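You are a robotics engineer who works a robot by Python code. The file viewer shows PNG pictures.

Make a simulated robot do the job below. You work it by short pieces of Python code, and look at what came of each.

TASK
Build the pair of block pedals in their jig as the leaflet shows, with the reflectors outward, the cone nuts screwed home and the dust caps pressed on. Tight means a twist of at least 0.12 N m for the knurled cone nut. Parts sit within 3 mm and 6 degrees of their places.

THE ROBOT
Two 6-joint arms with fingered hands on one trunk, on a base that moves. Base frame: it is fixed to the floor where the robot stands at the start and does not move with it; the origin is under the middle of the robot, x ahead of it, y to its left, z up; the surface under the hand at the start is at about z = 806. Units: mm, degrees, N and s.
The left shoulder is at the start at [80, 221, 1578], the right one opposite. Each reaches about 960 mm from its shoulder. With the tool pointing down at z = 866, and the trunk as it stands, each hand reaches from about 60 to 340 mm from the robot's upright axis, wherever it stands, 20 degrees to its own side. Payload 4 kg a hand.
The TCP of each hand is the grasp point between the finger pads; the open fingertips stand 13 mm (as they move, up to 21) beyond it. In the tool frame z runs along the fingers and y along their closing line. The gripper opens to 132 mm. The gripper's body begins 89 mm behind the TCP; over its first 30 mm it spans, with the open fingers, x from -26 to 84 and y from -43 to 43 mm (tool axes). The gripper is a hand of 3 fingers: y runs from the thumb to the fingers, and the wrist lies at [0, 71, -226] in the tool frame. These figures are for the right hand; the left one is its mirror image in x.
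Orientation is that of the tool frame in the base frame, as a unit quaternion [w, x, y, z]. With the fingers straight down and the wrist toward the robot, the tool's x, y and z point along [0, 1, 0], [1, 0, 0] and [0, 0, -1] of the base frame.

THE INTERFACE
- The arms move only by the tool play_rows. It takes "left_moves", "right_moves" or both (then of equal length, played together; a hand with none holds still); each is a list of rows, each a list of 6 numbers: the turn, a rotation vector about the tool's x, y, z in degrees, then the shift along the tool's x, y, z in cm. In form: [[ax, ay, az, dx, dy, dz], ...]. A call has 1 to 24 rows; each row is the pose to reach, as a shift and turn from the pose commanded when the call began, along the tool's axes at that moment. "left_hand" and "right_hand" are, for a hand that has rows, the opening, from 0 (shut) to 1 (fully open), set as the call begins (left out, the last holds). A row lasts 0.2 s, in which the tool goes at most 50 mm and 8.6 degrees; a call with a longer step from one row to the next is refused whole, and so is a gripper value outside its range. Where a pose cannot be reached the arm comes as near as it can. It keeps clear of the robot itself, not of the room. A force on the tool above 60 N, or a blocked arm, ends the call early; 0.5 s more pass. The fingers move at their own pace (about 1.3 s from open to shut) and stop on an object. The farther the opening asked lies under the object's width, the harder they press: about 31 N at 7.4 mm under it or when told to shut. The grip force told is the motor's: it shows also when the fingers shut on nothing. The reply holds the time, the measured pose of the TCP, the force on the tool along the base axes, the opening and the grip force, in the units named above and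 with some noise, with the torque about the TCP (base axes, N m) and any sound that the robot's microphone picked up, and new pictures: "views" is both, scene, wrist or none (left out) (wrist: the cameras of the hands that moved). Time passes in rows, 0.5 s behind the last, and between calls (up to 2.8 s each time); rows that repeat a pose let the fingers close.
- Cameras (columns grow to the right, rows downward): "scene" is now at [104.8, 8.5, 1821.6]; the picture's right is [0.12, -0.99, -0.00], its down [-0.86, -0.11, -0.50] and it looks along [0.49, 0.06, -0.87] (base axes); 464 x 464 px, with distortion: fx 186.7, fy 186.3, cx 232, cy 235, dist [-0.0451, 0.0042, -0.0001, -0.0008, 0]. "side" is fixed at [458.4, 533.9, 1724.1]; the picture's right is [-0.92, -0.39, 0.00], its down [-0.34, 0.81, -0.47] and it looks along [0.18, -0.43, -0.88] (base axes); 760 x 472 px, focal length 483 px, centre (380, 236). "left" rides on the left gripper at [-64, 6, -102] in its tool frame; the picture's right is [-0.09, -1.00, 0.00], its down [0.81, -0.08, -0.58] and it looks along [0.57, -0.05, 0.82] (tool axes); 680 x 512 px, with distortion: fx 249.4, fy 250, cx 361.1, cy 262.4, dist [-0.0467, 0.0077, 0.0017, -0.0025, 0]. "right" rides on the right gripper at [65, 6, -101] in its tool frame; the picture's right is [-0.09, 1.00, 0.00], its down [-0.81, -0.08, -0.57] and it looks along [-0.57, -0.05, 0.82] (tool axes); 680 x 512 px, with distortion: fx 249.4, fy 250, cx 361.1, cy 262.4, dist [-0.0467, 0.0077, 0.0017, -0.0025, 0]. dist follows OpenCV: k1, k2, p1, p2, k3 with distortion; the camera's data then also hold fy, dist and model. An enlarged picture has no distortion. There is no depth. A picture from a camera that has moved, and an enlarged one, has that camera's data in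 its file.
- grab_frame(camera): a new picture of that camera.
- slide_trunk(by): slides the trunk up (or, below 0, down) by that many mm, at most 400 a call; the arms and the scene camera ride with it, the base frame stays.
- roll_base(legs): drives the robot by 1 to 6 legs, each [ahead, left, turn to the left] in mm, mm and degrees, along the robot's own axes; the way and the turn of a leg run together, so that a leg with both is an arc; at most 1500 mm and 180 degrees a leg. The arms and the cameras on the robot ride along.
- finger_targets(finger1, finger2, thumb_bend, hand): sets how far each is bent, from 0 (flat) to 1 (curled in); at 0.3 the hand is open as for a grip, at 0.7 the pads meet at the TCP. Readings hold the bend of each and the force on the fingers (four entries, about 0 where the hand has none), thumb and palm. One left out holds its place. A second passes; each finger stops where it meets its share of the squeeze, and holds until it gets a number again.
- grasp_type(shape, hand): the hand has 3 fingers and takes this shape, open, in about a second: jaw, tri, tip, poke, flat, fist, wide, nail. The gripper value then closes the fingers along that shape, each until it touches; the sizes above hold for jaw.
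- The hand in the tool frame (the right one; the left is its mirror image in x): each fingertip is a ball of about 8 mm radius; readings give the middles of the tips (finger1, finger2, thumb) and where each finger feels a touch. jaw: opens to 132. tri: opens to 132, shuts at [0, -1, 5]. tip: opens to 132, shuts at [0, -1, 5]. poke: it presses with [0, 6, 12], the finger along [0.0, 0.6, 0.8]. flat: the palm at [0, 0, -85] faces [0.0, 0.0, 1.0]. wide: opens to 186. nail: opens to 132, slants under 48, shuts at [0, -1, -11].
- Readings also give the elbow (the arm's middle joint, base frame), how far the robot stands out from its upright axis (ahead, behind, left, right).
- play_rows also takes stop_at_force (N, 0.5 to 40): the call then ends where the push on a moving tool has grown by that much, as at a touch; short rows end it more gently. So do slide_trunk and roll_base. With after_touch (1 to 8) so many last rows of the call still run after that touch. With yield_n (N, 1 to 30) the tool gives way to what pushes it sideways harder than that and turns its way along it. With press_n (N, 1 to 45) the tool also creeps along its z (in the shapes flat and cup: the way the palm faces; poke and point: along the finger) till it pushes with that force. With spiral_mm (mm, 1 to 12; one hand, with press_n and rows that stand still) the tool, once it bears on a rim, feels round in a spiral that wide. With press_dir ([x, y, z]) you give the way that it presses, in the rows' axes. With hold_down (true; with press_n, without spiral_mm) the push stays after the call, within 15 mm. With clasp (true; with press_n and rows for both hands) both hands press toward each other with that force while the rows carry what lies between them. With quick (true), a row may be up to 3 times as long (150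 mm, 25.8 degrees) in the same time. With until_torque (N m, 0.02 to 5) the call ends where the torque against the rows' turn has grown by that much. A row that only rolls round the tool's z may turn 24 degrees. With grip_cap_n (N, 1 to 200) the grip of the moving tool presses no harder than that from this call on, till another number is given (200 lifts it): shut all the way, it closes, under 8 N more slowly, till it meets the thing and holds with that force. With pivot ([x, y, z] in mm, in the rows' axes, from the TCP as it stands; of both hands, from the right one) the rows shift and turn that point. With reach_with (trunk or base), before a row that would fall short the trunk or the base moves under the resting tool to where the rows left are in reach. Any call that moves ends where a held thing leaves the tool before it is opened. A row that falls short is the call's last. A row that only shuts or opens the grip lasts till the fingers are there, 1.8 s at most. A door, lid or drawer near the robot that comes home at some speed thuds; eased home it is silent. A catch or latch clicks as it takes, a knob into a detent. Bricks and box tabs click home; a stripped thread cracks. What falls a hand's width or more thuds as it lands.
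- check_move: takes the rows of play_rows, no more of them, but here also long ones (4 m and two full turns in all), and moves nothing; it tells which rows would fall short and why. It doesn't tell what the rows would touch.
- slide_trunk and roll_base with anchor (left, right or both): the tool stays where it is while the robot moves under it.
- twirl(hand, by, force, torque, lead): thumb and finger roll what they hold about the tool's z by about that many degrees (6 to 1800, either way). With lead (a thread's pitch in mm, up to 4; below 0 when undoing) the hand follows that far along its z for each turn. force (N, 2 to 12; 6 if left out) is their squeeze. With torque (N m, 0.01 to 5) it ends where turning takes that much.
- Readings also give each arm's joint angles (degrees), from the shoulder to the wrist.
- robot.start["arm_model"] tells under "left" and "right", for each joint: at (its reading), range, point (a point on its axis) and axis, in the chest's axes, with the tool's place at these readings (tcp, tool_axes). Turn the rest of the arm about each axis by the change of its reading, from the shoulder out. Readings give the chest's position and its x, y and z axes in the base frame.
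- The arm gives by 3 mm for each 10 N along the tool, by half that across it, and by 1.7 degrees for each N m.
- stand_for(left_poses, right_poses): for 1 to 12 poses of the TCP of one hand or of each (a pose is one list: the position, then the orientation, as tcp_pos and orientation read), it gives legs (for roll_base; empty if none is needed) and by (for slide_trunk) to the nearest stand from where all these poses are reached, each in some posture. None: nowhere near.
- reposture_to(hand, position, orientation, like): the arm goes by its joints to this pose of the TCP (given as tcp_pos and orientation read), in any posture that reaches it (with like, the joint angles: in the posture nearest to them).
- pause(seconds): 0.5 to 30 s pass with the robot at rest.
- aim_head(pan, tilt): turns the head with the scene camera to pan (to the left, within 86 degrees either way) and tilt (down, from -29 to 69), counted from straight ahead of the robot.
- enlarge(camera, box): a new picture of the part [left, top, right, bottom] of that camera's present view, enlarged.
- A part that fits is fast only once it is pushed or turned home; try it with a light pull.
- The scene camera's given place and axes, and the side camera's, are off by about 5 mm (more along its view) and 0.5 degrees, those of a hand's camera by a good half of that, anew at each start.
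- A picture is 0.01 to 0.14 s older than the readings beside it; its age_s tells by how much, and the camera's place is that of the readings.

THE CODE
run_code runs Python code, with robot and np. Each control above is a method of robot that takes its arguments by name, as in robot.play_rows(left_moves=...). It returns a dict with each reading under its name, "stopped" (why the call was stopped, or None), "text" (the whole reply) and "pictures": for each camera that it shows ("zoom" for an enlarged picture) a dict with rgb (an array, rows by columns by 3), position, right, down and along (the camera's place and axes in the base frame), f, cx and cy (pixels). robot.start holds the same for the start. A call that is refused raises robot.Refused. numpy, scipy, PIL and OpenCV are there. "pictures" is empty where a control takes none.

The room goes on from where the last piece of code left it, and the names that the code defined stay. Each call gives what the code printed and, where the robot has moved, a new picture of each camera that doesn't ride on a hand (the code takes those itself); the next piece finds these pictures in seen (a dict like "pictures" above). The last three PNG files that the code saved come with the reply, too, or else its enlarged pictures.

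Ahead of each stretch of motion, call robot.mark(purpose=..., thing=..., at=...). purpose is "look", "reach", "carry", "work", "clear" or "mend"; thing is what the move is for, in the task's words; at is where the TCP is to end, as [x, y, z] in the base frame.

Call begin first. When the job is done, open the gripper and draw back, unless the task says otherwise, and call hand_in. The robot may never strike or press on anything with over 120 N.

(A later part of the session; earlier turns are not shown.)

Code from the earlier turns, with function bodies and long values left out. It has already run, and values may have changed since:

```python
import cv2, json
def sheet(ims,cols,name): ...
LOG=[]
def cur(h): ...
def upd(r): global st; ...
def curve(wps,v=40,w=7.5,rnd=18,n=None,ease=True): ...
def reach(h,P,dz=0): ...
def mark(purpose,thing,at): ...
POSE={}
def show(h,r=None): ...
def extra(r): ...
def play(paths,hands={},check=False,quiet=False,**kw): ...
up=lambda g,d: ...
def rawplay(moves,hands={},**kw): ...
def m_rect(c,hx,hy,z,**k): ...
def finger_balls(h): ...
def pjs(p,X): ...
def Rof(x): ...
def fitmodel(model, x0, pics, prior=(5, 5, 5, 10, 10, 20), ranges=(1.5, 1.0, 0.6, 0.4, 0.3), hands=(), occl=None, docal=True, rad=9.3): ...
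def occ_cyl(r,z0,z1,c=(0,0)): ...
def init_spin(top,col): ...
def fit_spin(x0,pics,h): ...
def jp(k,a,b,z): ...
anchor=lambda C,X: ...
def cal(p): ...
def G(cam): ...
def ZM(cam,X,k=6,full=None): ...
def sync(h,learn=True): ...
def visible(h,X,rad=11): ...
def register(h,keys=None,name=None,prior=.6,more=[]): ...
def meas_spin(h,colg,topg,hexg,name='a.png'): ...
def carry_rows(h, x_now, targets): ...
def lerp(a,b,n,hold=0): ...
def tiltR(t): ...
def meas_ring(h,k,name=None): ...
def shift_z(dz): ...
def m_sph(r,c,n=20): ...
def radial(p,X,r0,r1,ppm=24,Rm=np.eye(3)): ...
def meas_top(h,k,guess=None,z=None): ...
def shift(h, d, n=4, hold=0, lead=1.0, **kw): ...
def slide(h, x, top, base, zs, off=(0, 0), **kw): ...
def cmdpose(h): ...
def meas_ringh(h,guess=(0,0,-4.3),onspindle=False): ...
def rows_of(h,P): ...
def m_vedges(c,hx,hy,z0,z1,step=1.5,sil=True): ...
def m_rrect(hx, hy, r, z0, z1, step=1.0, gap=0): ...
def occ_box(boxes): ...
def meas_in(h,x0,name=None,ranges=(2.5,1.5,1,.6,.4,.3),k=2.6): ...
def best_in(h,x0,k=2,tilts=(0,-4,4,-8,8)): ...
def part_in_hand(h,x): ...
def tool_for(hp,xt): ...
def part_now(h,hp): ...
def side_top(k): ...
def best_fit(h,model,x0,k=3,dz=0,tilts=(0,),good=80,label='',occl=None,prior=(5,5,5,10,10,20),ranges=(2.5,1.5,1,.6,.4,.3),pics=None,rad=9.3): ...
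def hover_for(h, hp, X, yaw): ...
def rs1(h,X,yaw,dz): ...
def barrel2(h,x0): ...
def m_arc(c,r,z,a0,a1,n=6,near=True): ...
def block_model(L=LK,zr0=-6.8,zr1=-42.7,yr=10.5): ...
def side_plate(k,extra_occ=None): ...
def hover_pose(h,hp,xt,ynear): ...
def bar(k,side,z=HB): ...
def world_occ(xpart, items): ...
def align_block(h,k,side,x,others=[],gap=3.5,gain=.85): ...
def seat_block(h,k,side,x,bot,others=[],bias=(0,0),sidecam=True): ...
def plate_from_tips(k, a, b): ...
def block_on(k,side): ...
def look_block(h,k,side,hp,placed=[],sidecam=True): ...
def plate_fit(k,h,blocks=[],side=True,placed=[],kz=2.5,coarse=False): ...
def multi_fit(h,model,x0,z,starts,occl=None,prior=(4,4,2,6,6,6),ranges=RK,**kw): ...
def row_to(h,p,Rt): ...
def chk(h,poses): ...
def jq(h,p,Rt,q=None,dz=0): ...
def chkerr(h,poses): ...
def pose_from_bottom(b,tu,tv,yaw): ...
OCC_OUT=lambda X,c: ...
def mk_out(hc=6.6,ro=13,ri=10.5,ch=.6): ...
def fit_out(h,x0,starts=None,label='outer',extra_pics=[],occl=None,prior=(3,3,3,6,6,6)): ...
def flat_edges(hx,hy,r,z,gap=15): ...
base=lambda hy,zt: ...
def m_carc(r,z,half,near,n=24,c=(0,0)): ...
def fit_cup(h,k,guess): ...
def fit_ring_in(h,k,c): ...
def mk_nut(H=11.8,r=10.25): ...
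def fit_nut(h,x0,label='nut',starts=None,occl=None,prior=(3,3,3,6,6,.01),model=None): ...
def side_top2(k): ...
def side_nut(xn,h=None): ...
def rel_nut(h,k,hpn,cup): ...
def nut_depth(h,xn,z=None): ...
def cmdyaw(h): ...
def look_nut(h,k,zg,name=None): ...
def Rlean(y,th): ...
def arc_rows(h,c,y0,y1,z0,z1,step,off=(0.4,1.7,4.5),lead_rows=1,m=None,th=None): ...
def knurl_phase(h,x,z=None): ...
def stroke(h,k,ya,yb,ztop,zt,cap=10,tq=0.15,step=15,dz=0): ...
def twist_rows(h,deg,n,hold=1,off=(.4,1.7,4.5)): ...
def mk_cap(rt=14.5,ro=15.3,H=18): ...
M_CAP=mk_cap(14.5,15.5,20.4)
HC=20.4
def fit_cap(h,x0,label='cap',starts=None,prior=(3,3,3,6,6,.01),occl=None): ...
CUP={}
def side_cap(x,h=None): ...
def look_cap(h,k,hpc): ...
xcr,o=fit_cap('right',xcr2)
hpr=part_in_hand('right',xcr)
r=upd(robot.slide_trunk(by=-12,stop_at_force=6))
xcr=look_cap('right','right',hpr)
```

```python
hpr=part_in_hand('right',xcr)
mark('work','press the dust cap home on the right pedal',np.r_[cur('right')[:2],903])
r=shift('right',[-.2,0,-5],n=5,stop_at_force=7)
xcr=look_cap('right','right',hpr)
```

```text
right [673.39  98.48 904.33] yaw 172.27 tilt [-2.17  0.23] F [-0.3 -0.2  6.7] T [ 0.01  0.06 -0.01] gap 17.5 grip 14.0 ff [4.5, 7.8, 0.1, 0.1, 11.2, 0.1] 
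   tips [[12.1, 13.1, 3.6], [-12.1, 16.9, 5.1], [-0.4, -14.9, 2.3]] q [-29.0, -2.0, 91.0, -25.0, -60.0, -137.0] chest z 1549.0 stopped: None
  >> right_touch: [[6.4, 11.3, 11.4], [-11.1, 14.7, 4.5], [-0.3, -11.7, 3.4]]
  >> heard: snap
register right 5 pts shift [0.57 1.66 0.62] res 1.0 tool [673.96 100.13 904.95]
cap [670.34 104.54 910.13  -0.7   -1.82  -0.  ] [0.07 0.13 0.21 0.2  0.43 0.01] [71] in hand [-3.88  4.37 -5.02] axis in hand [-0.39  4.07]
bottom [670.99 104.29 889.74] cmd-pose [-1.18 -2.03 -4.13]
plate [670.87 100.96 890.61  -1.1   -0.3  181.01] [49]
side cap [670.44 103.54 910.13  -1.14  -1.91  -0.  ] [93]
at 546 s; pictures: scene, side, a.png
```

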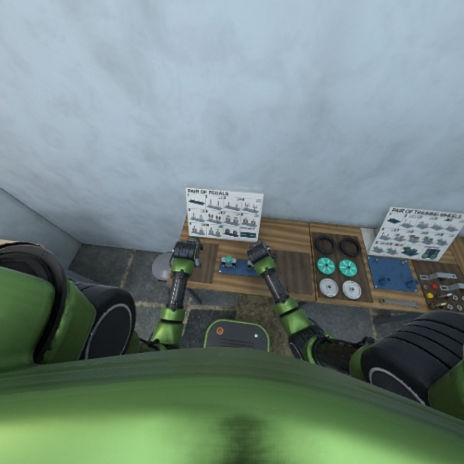

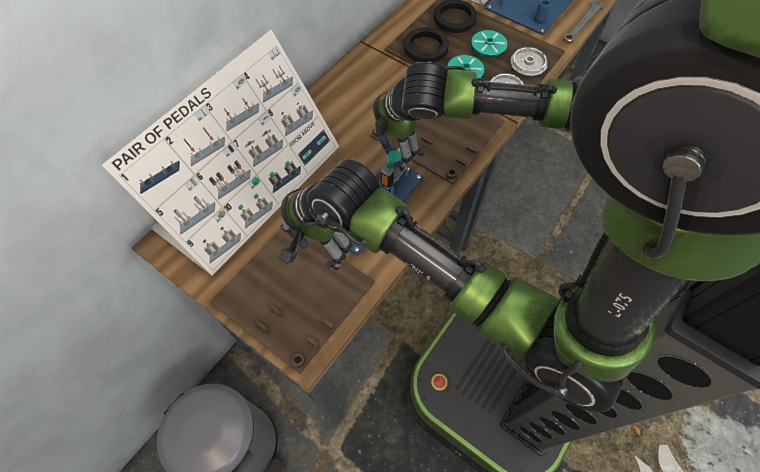

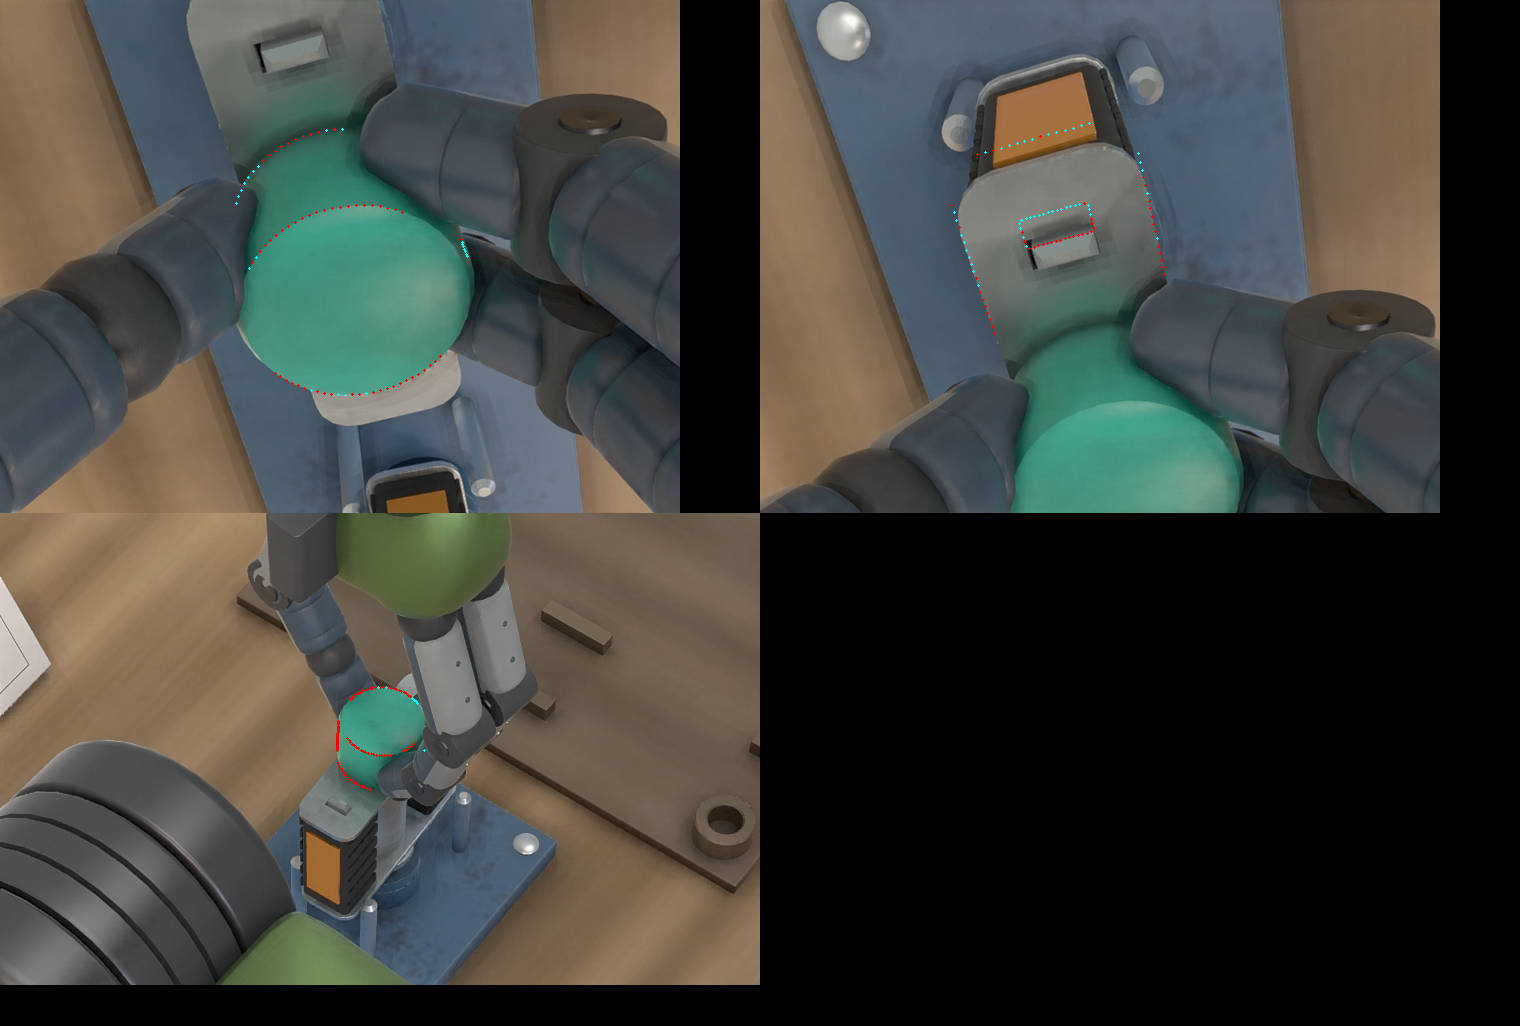

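```python
mark('clear','dust cap on the right pedal',up(cur('right'),2))
Rm=POSE['right'][1]
r=rawplay({'right':[np.r_[0,0,0,Rm.T@np.array([0,0,.15])],np.r_[0,0,0,Rm.T@np.array([0,0,.25])]]},hands={'right':48/132})
register('right')
xcr,o1=fit_cap('right',np.r_[671,100.8,911,0,0,0]); b=xcr[:3]+Rof(xcr)@[0,0,-HC]; print('bottom',b)
c=CUP['right']; z=ZM('right',np.r_[c[:2]+(POSE['right'][1]@[20,0,0])[:2],890.6],k=4)
f=fitmodel(flat_edges(12,38,5,0)+m_rect((0,27),4.5,1.9,0,step=.6,trim=.4)+m_rect((0,-27),4.5,1.9,0,step=.6,trim=.4),c,[z],hands=['right'],ranges=(1.5,1,.6,.4,.3),prior=(3,3,.05,1,1,3),occl=occ_cyl(15.6,0,HC)); print('plate',f['x'],f['inl'])
sheet([o1,f['ov'][0],side_cap(xcr,'right')],2,'a.png')
```

```text
right [672.35  98.22 904.24] yaw 172.08 tilt [-2.09  0.07] F [-0.2  0.3  0.6] T [ 0.   -0.01  0.03] gap 45.0 grip 0.0 ff [0.0, 0.0, 0.0, 0.1, 0.0, 0.1] 
   tips [[12.0, 31.0, 5.4], [-12.1, 31.4, 6.3], [0.1, -29.3, 3.8]] q [-29.0, -2.0, 91.0, -25.0, -60.0, -137.0] chest z 1548.9 stopped: None
register right 5 pts shift [-0.2   0.54  0.27] res 0.9 tool [672.16  98.77 904.52]
cap [671.09 101.2  910.9    0.31  -0.65   0.  ] [0.03 0.07 0.13 0.17 0.18 0.01] [79] in hand [-2.24  1.62 -6.34] axis in hand [0.61 2.68]
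bottom [671.32 101.31 890.51]
plate [671.23 101.15 890.61  -0.59  -0.1  181.03] [50]
side cap [671.12 101.46 910.9    0.    -0.51   0.  ] [85]
at 547 s; pictures: scene, side, a.png
```

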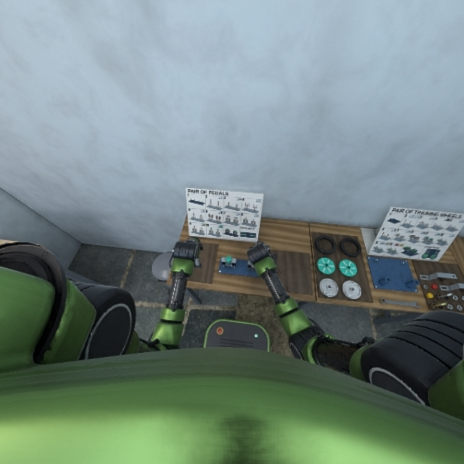

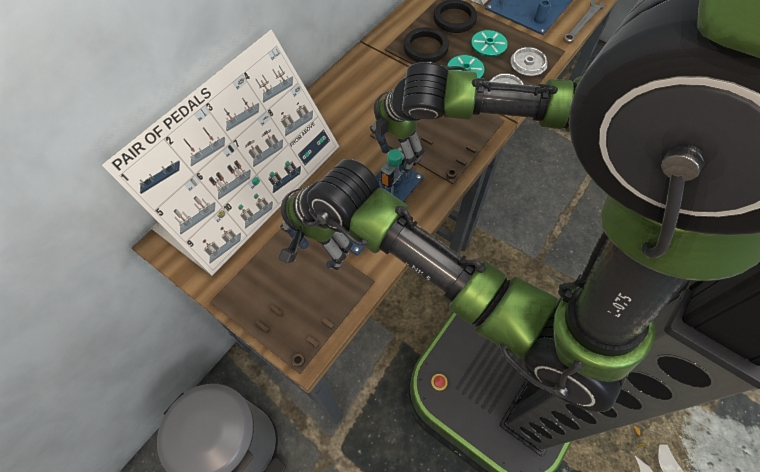

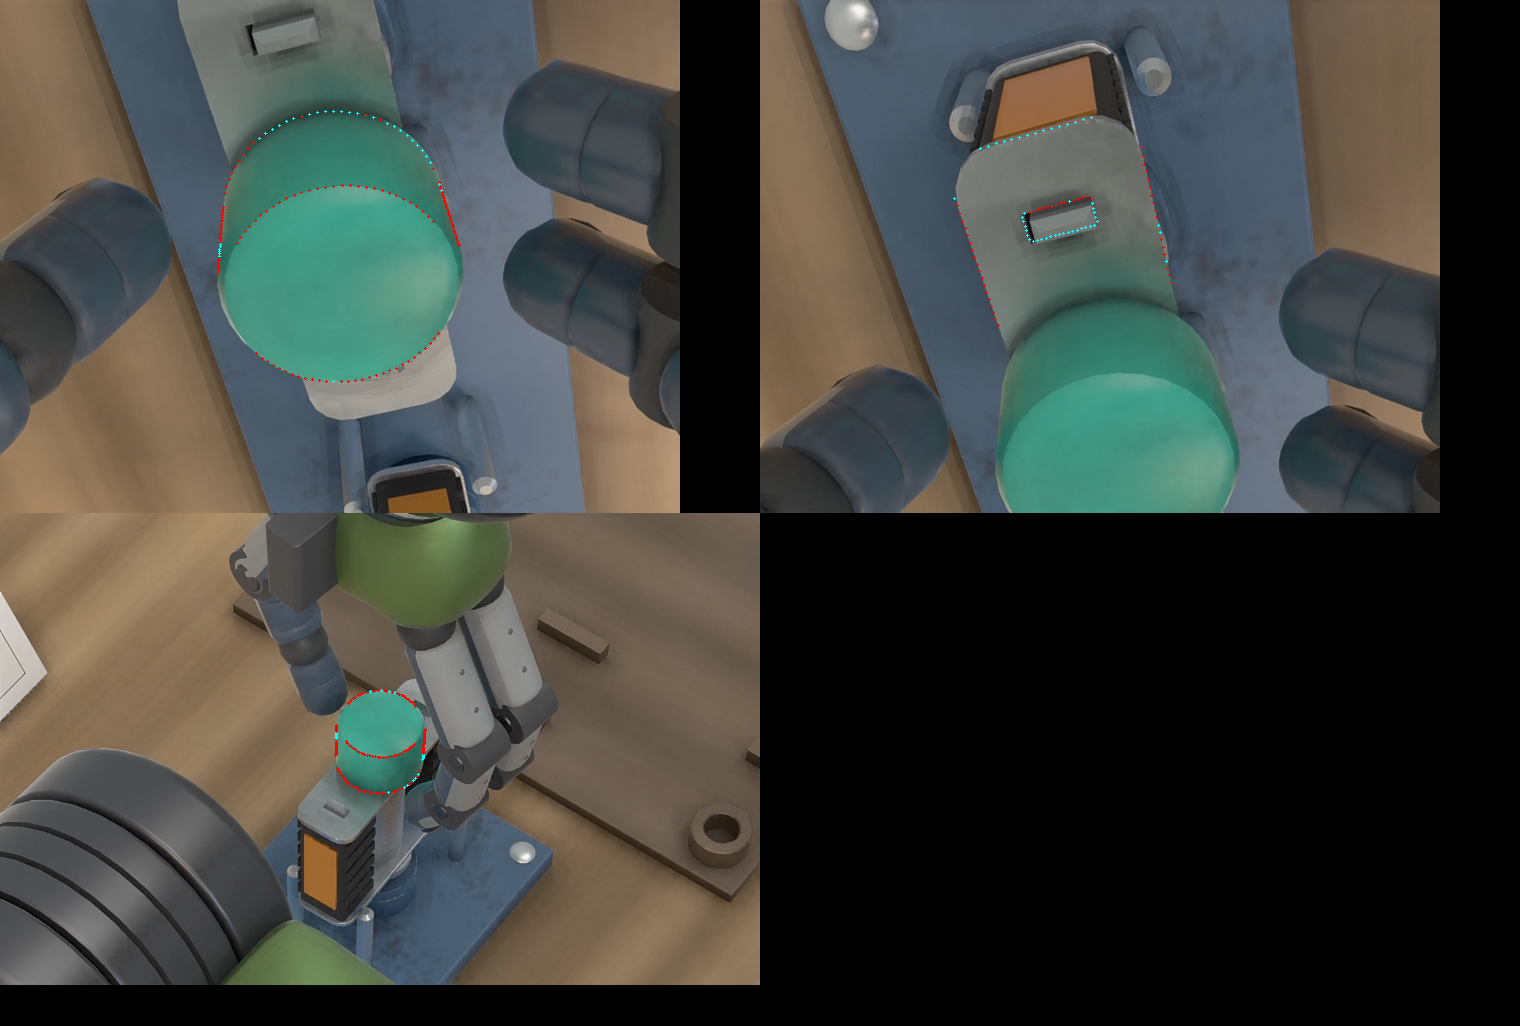

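```python
gl=cur('left'); gr=cur('right')
PR=curve([gr,up(gr,50),[605,-30,1000,150]],v=30,n=11)
PL=curve([gl,[600,450,1000,gl[3]-12]],v=30,n=11)
print(reach('left',PL),'|',reach('right',PR))
a={'left_moves':rows_of('left',PL),'right_moves':rows_of('right',PR)}
print(robot.check_move(**a)['text'].split('fingertips')[0])
print(PR.round())
sheet([o1],1,'a.png')
```

```text
0/5 -3/5 -7/5 -10/5 -14/5 -17/5 -21/5 -24/5 -27/5 -30/5 -31/5 | 35/5 33/5 33/5 33/5 34/5 35/5 34/2 31/2 29/2 27/2 26/2
left hand would fall short: row 2, 3, 4, 5, 6, 7, 8, 9, 10, 11 (row 2: joint 6 at its end (1 is at the shoulder); short by 8.0 mm and 1.0 degrees; another posture of the arm reaches the last pose; with reach_with the robot looks for a place from which the rows are in reach)
left 
[[ 672.   99.  916.  172.]
 [ 672.   99.  936.  172.]
 [ 669.   92.  955.  171.]
 [ 660.   76.  963.  168.]
 [ 651.   58.  969.  165.]
 [ 642.   41.  975.  162.]
 [ 633.   24.  981.  159.]
 [ 624.    6.  987.  156.]
 [ 615.  -11.  993.  153.]
 [ 608.  -24.  998.  151.]
 [ 605.  -30. 1000.  150.]]
at 547 s; pictures: scene, side, a.png
```

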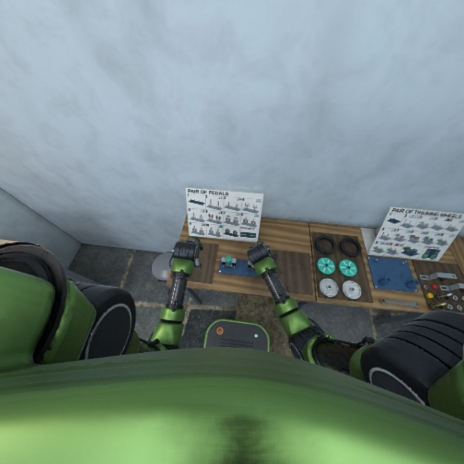

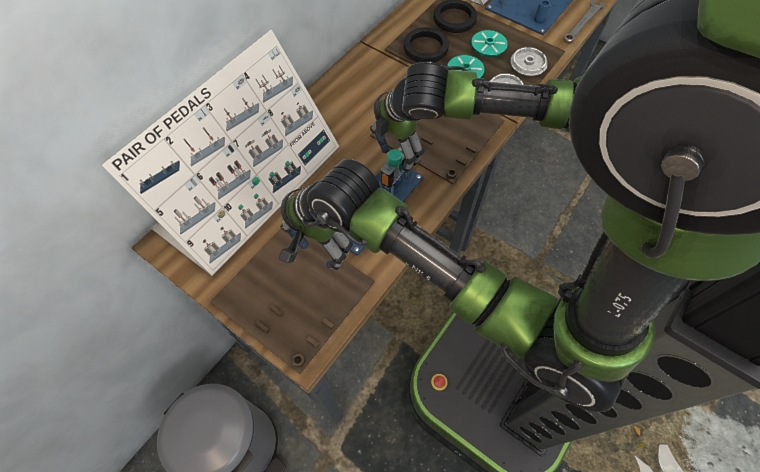

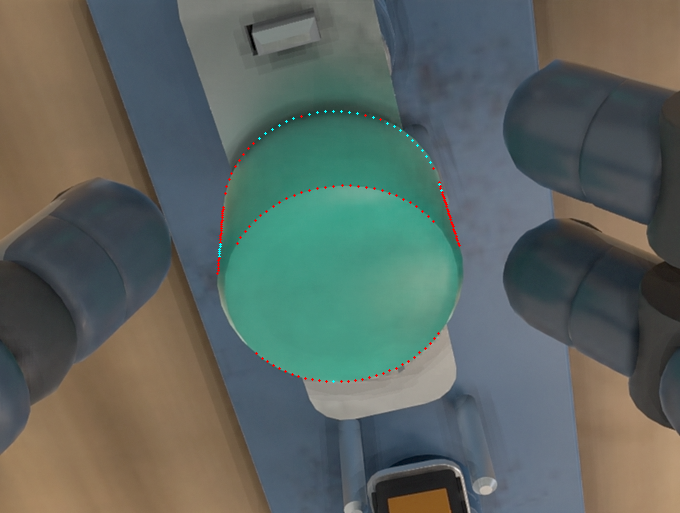

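```python
mark('clear','finished pair of pedals',PR[-1])
r=play({'right':PR},hands={'right':.6})
ims=[]
C=np.r_[671.5,170.5,870]
for cam,X,k in [('scene',C,5),('side',np.r_[671,101,875],6),('right',C,2.5),('left',C,2.5)]:
    try:
        z=ZM(cam,X,k=k); ims.append(z['rgb'] if isinstance(z,dict) else z)
    except Exception as e: print(cam,e)
sheet(ims,2,'a.png')
```

```text
right [604.92 -28.89 999.57] yaw 149.81 tilt [0.06 0.14] F [-0.5  0.5 -0.1] T [ 0.04 -0.03 -0.01] gap 78.6 grip 0.0 ff [0.0, 0.0, 0.1, 0.1, 0.0, 0.1] 
   tips [[11.7, 46.6, 5.3], [-13.2, 47.5, 6.2], [-0.4, -47.7, 3.8]] q [-16.0, -17.0, 121.0, -29.0, -76.0, -134.0] chest z 1548.9 stopped: None
   miss [-0.08  1.11 -0.43 -0.19]
at 550 s; pictures: scene, side, a.png
```

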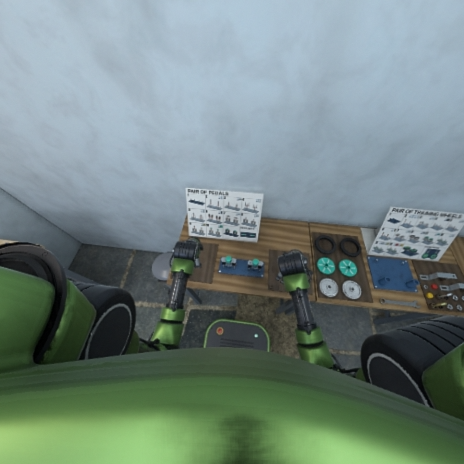

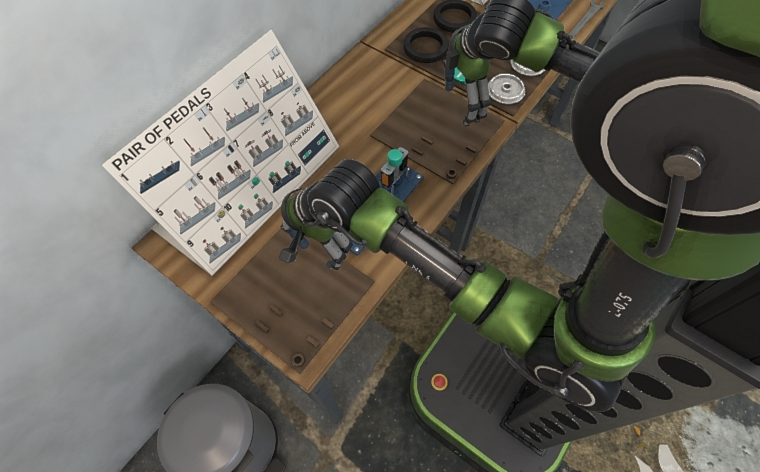

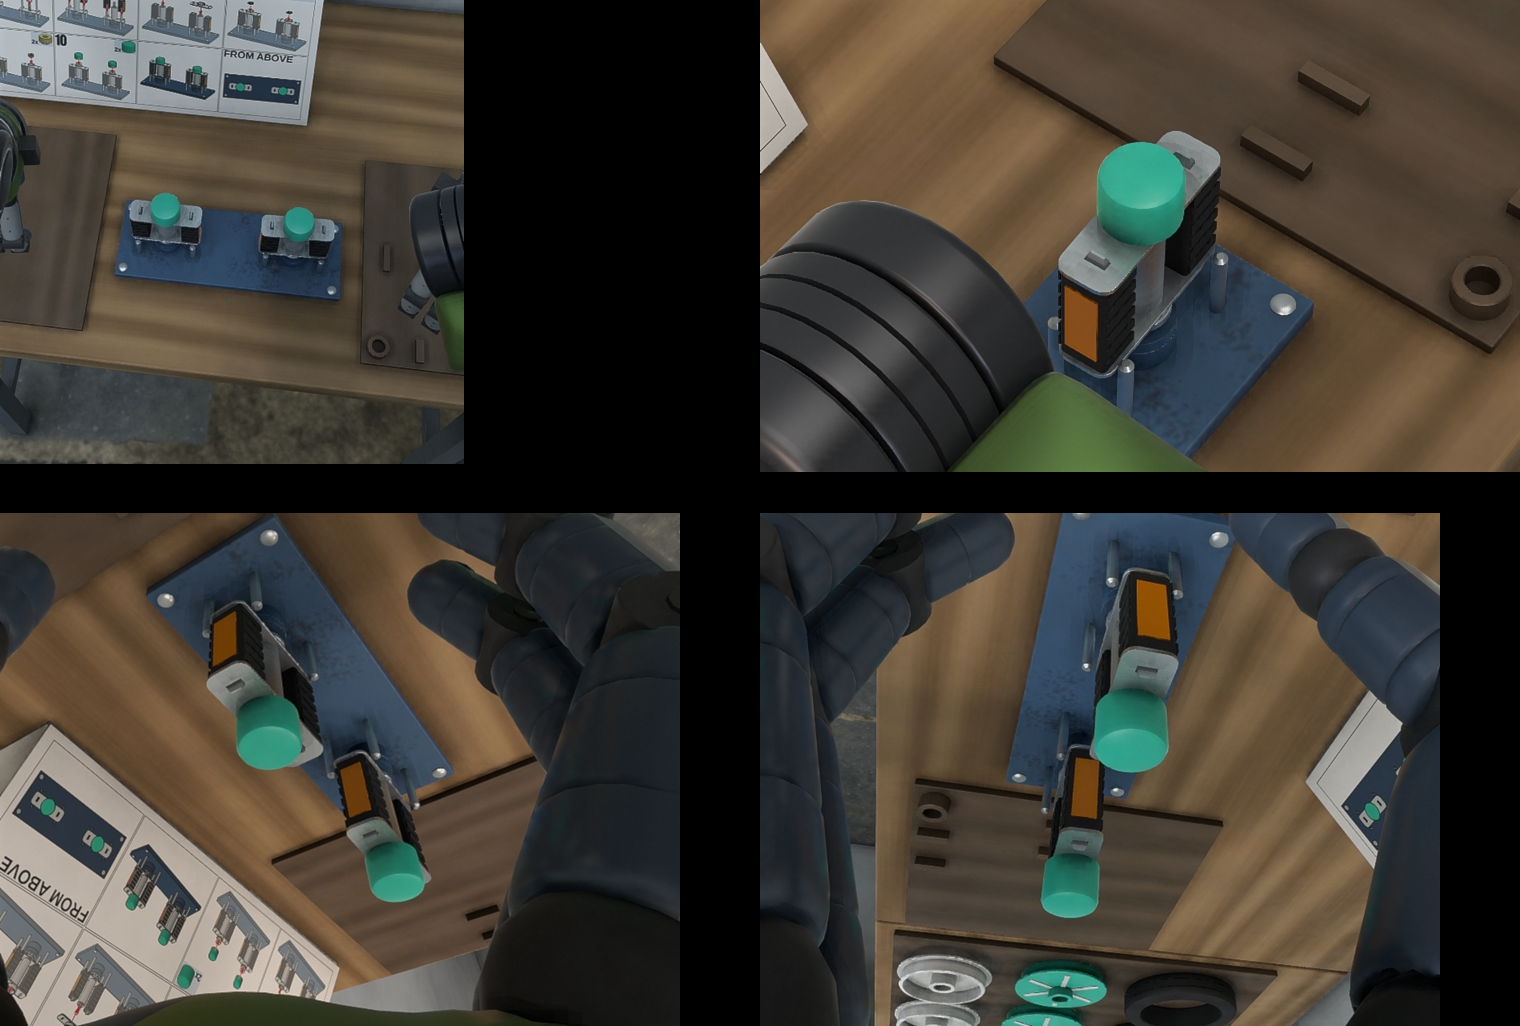

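```python
for h in('left','right'): sync(h); register(h)
ims=[]
for k in('left','right'):
    c=CUP[k]
    zs=[ZM(h,np.r_[c[:2],880],k=6) for h in('left','right')]
    f=fitmodel(M_CAP,np.r_[c[:2],911,0,0,0],zs,hands=[],ranges=(2,1.5,1,.6,.4),prior=(3,3,3,4,4,.01),rad=8.5); print(k,'cap',f['x'],f['inl'])
    f2=fitmodel(flat_edges(12,38,5,0)+m_rect((0,27),4.5,1.9,0,step=.6,trim=.4)+m_rect((0,-27),4.5,1.9,0,step=.6,trim=.4),c,zs,hands=[],ranges=(1.5,1,.6,.4),prior=(3,3,2,2,2,3),occl=occ_cyl(15.6,0,HC)); print(k,'plate',f2['x'],f2['inl'])
    ims+=[z['rgb'] for z in zs]
sheet(ims,2,'a.png')
```

```text
register left 5 pts shift [-0.27  0.44  0.24] res 20.0 tool [635.49 384.63 962.33]
register right 6 pts shift [-0.62  1.35 -1.16] res 9.5 tool [604.3  -27.54 998.42]
left cap [672.55 240.57 910.79  -0.23  -0.25   0.  ] [66, 44]
left plate [672.73 240.63 890.61   0.09  -0.61 180.2 ] [75, 70]
right cap [671.2  101.11 910.67  -0.08  -0.25   0.  ] [67, 78]
right plate [670.76 101.22 890.65   0.18  -4.18 180.9 ] [70, 66]
at 550 s; pictures: a.png
```

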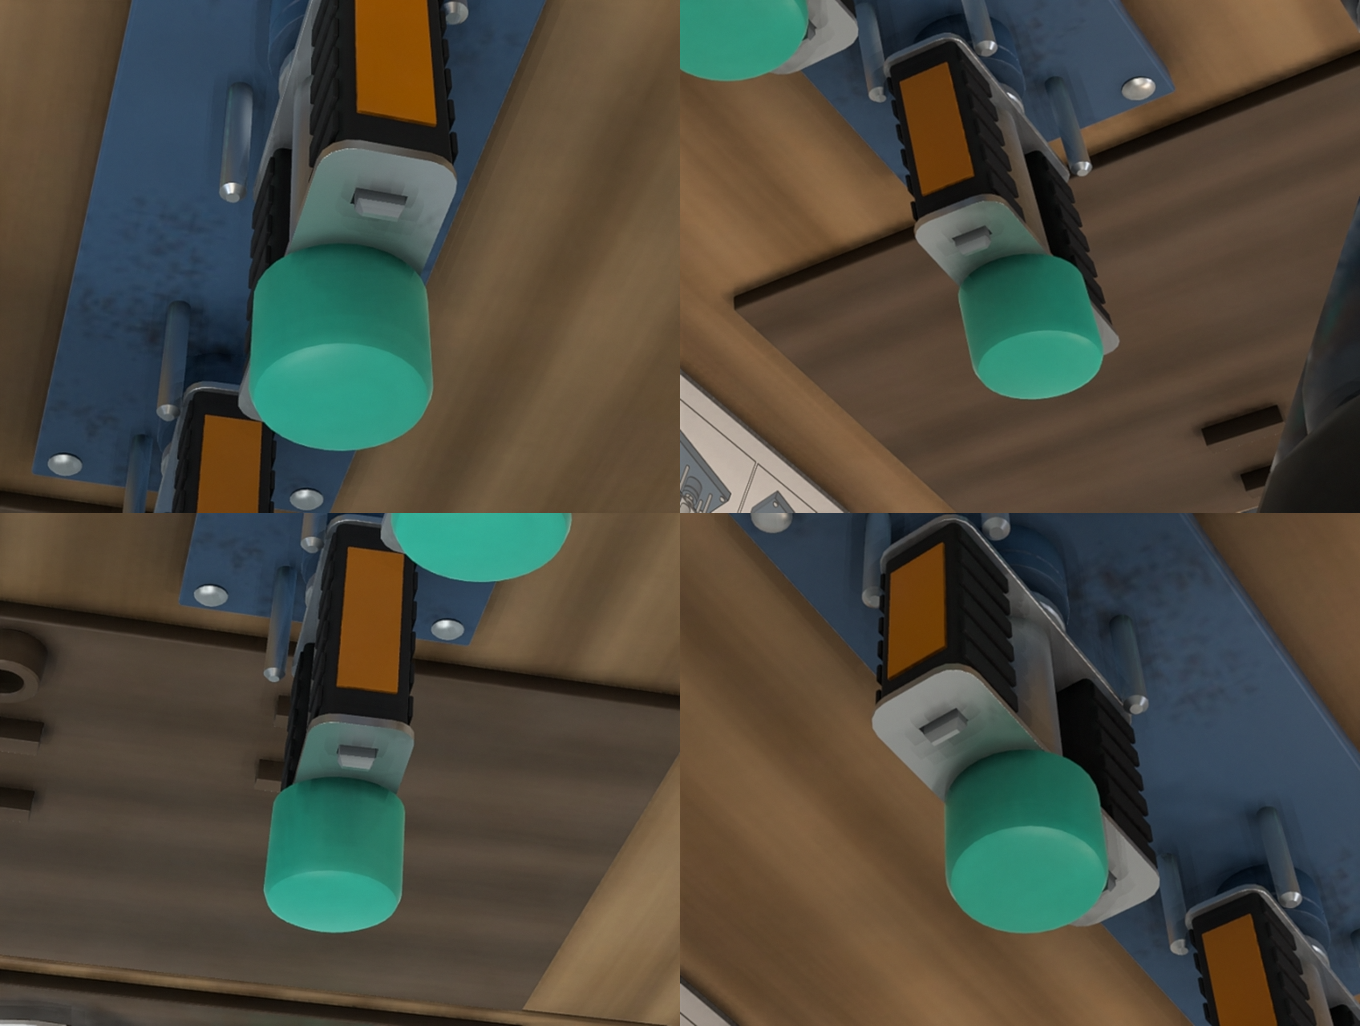

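```python
c=CUP['right']
zs=[ZM(h,np.r_[c[:2],885],k=6) for h in('left','right','side')]
Mp=flat_edges(12,38,5,0)+m_rect((0,27),4.5,1.9,0,step=.6,trim=.4)+m_rect((0,-27),4.5,1.9,0,step=.6,trim=.4)
for t in(0,-2,-4,2):
    f2=fitmodel(Mp,np.r_[671.2,101.15,890.6,0,t,180.9],zs,hands=[],ranges=(.6,.4,.3),prior=(3,3,2,4,4,3),occl=occ_cyl(15.6,0,HC)); print(t,f2['x'],f2['inl'])
    if t==0: ov=f2['ov']
sheet([cv2.resize(o[100:420,200:520],None,fx=1.6,fy=1.6) for o in ov],3,'a.png')
```

```text
0 [671.15 101.21 890.69   0.1   -0.71 180.99] [76, 82, 70]
-2 [671.16 101.21 890.69   0.11  -0.75 181.  ] [77, 82, 71]
-4 [671.15 101.2  890.69   0.09  -0.81 181.02] [76, 72, 72]
2 [671.15 101.21 890.69   0.1   -0.71 180.98] [76, 83, 70]
at 550 s; pictures: a.png
```

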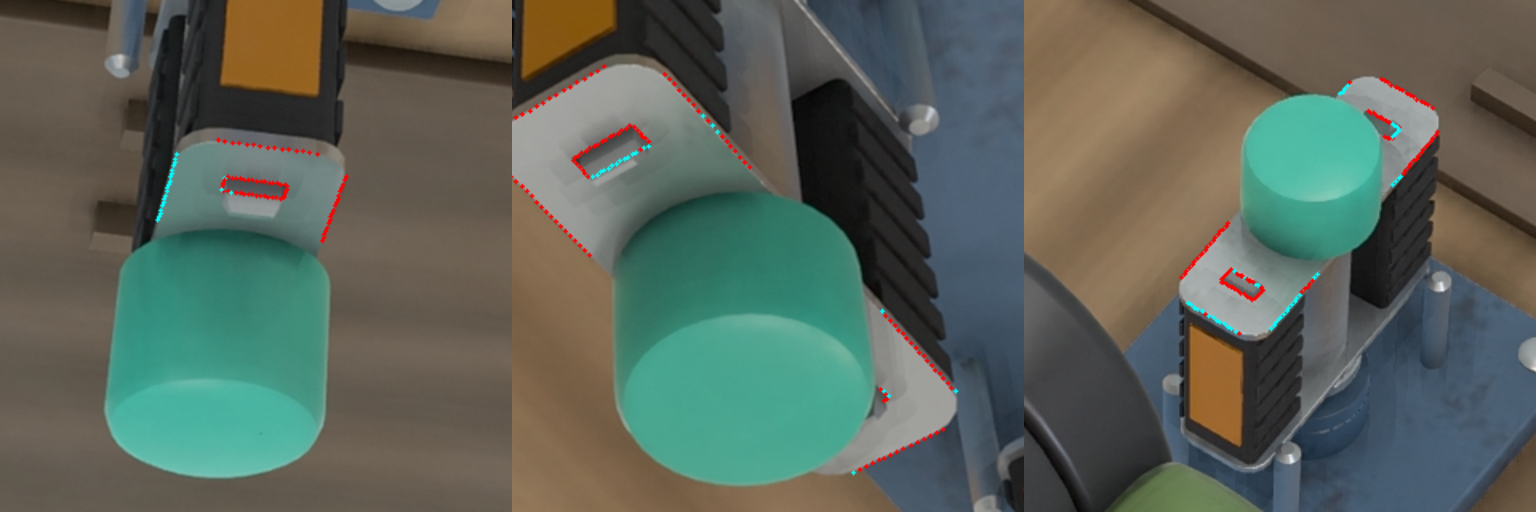

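Request:
hand_in()

```text
Handed in.
```

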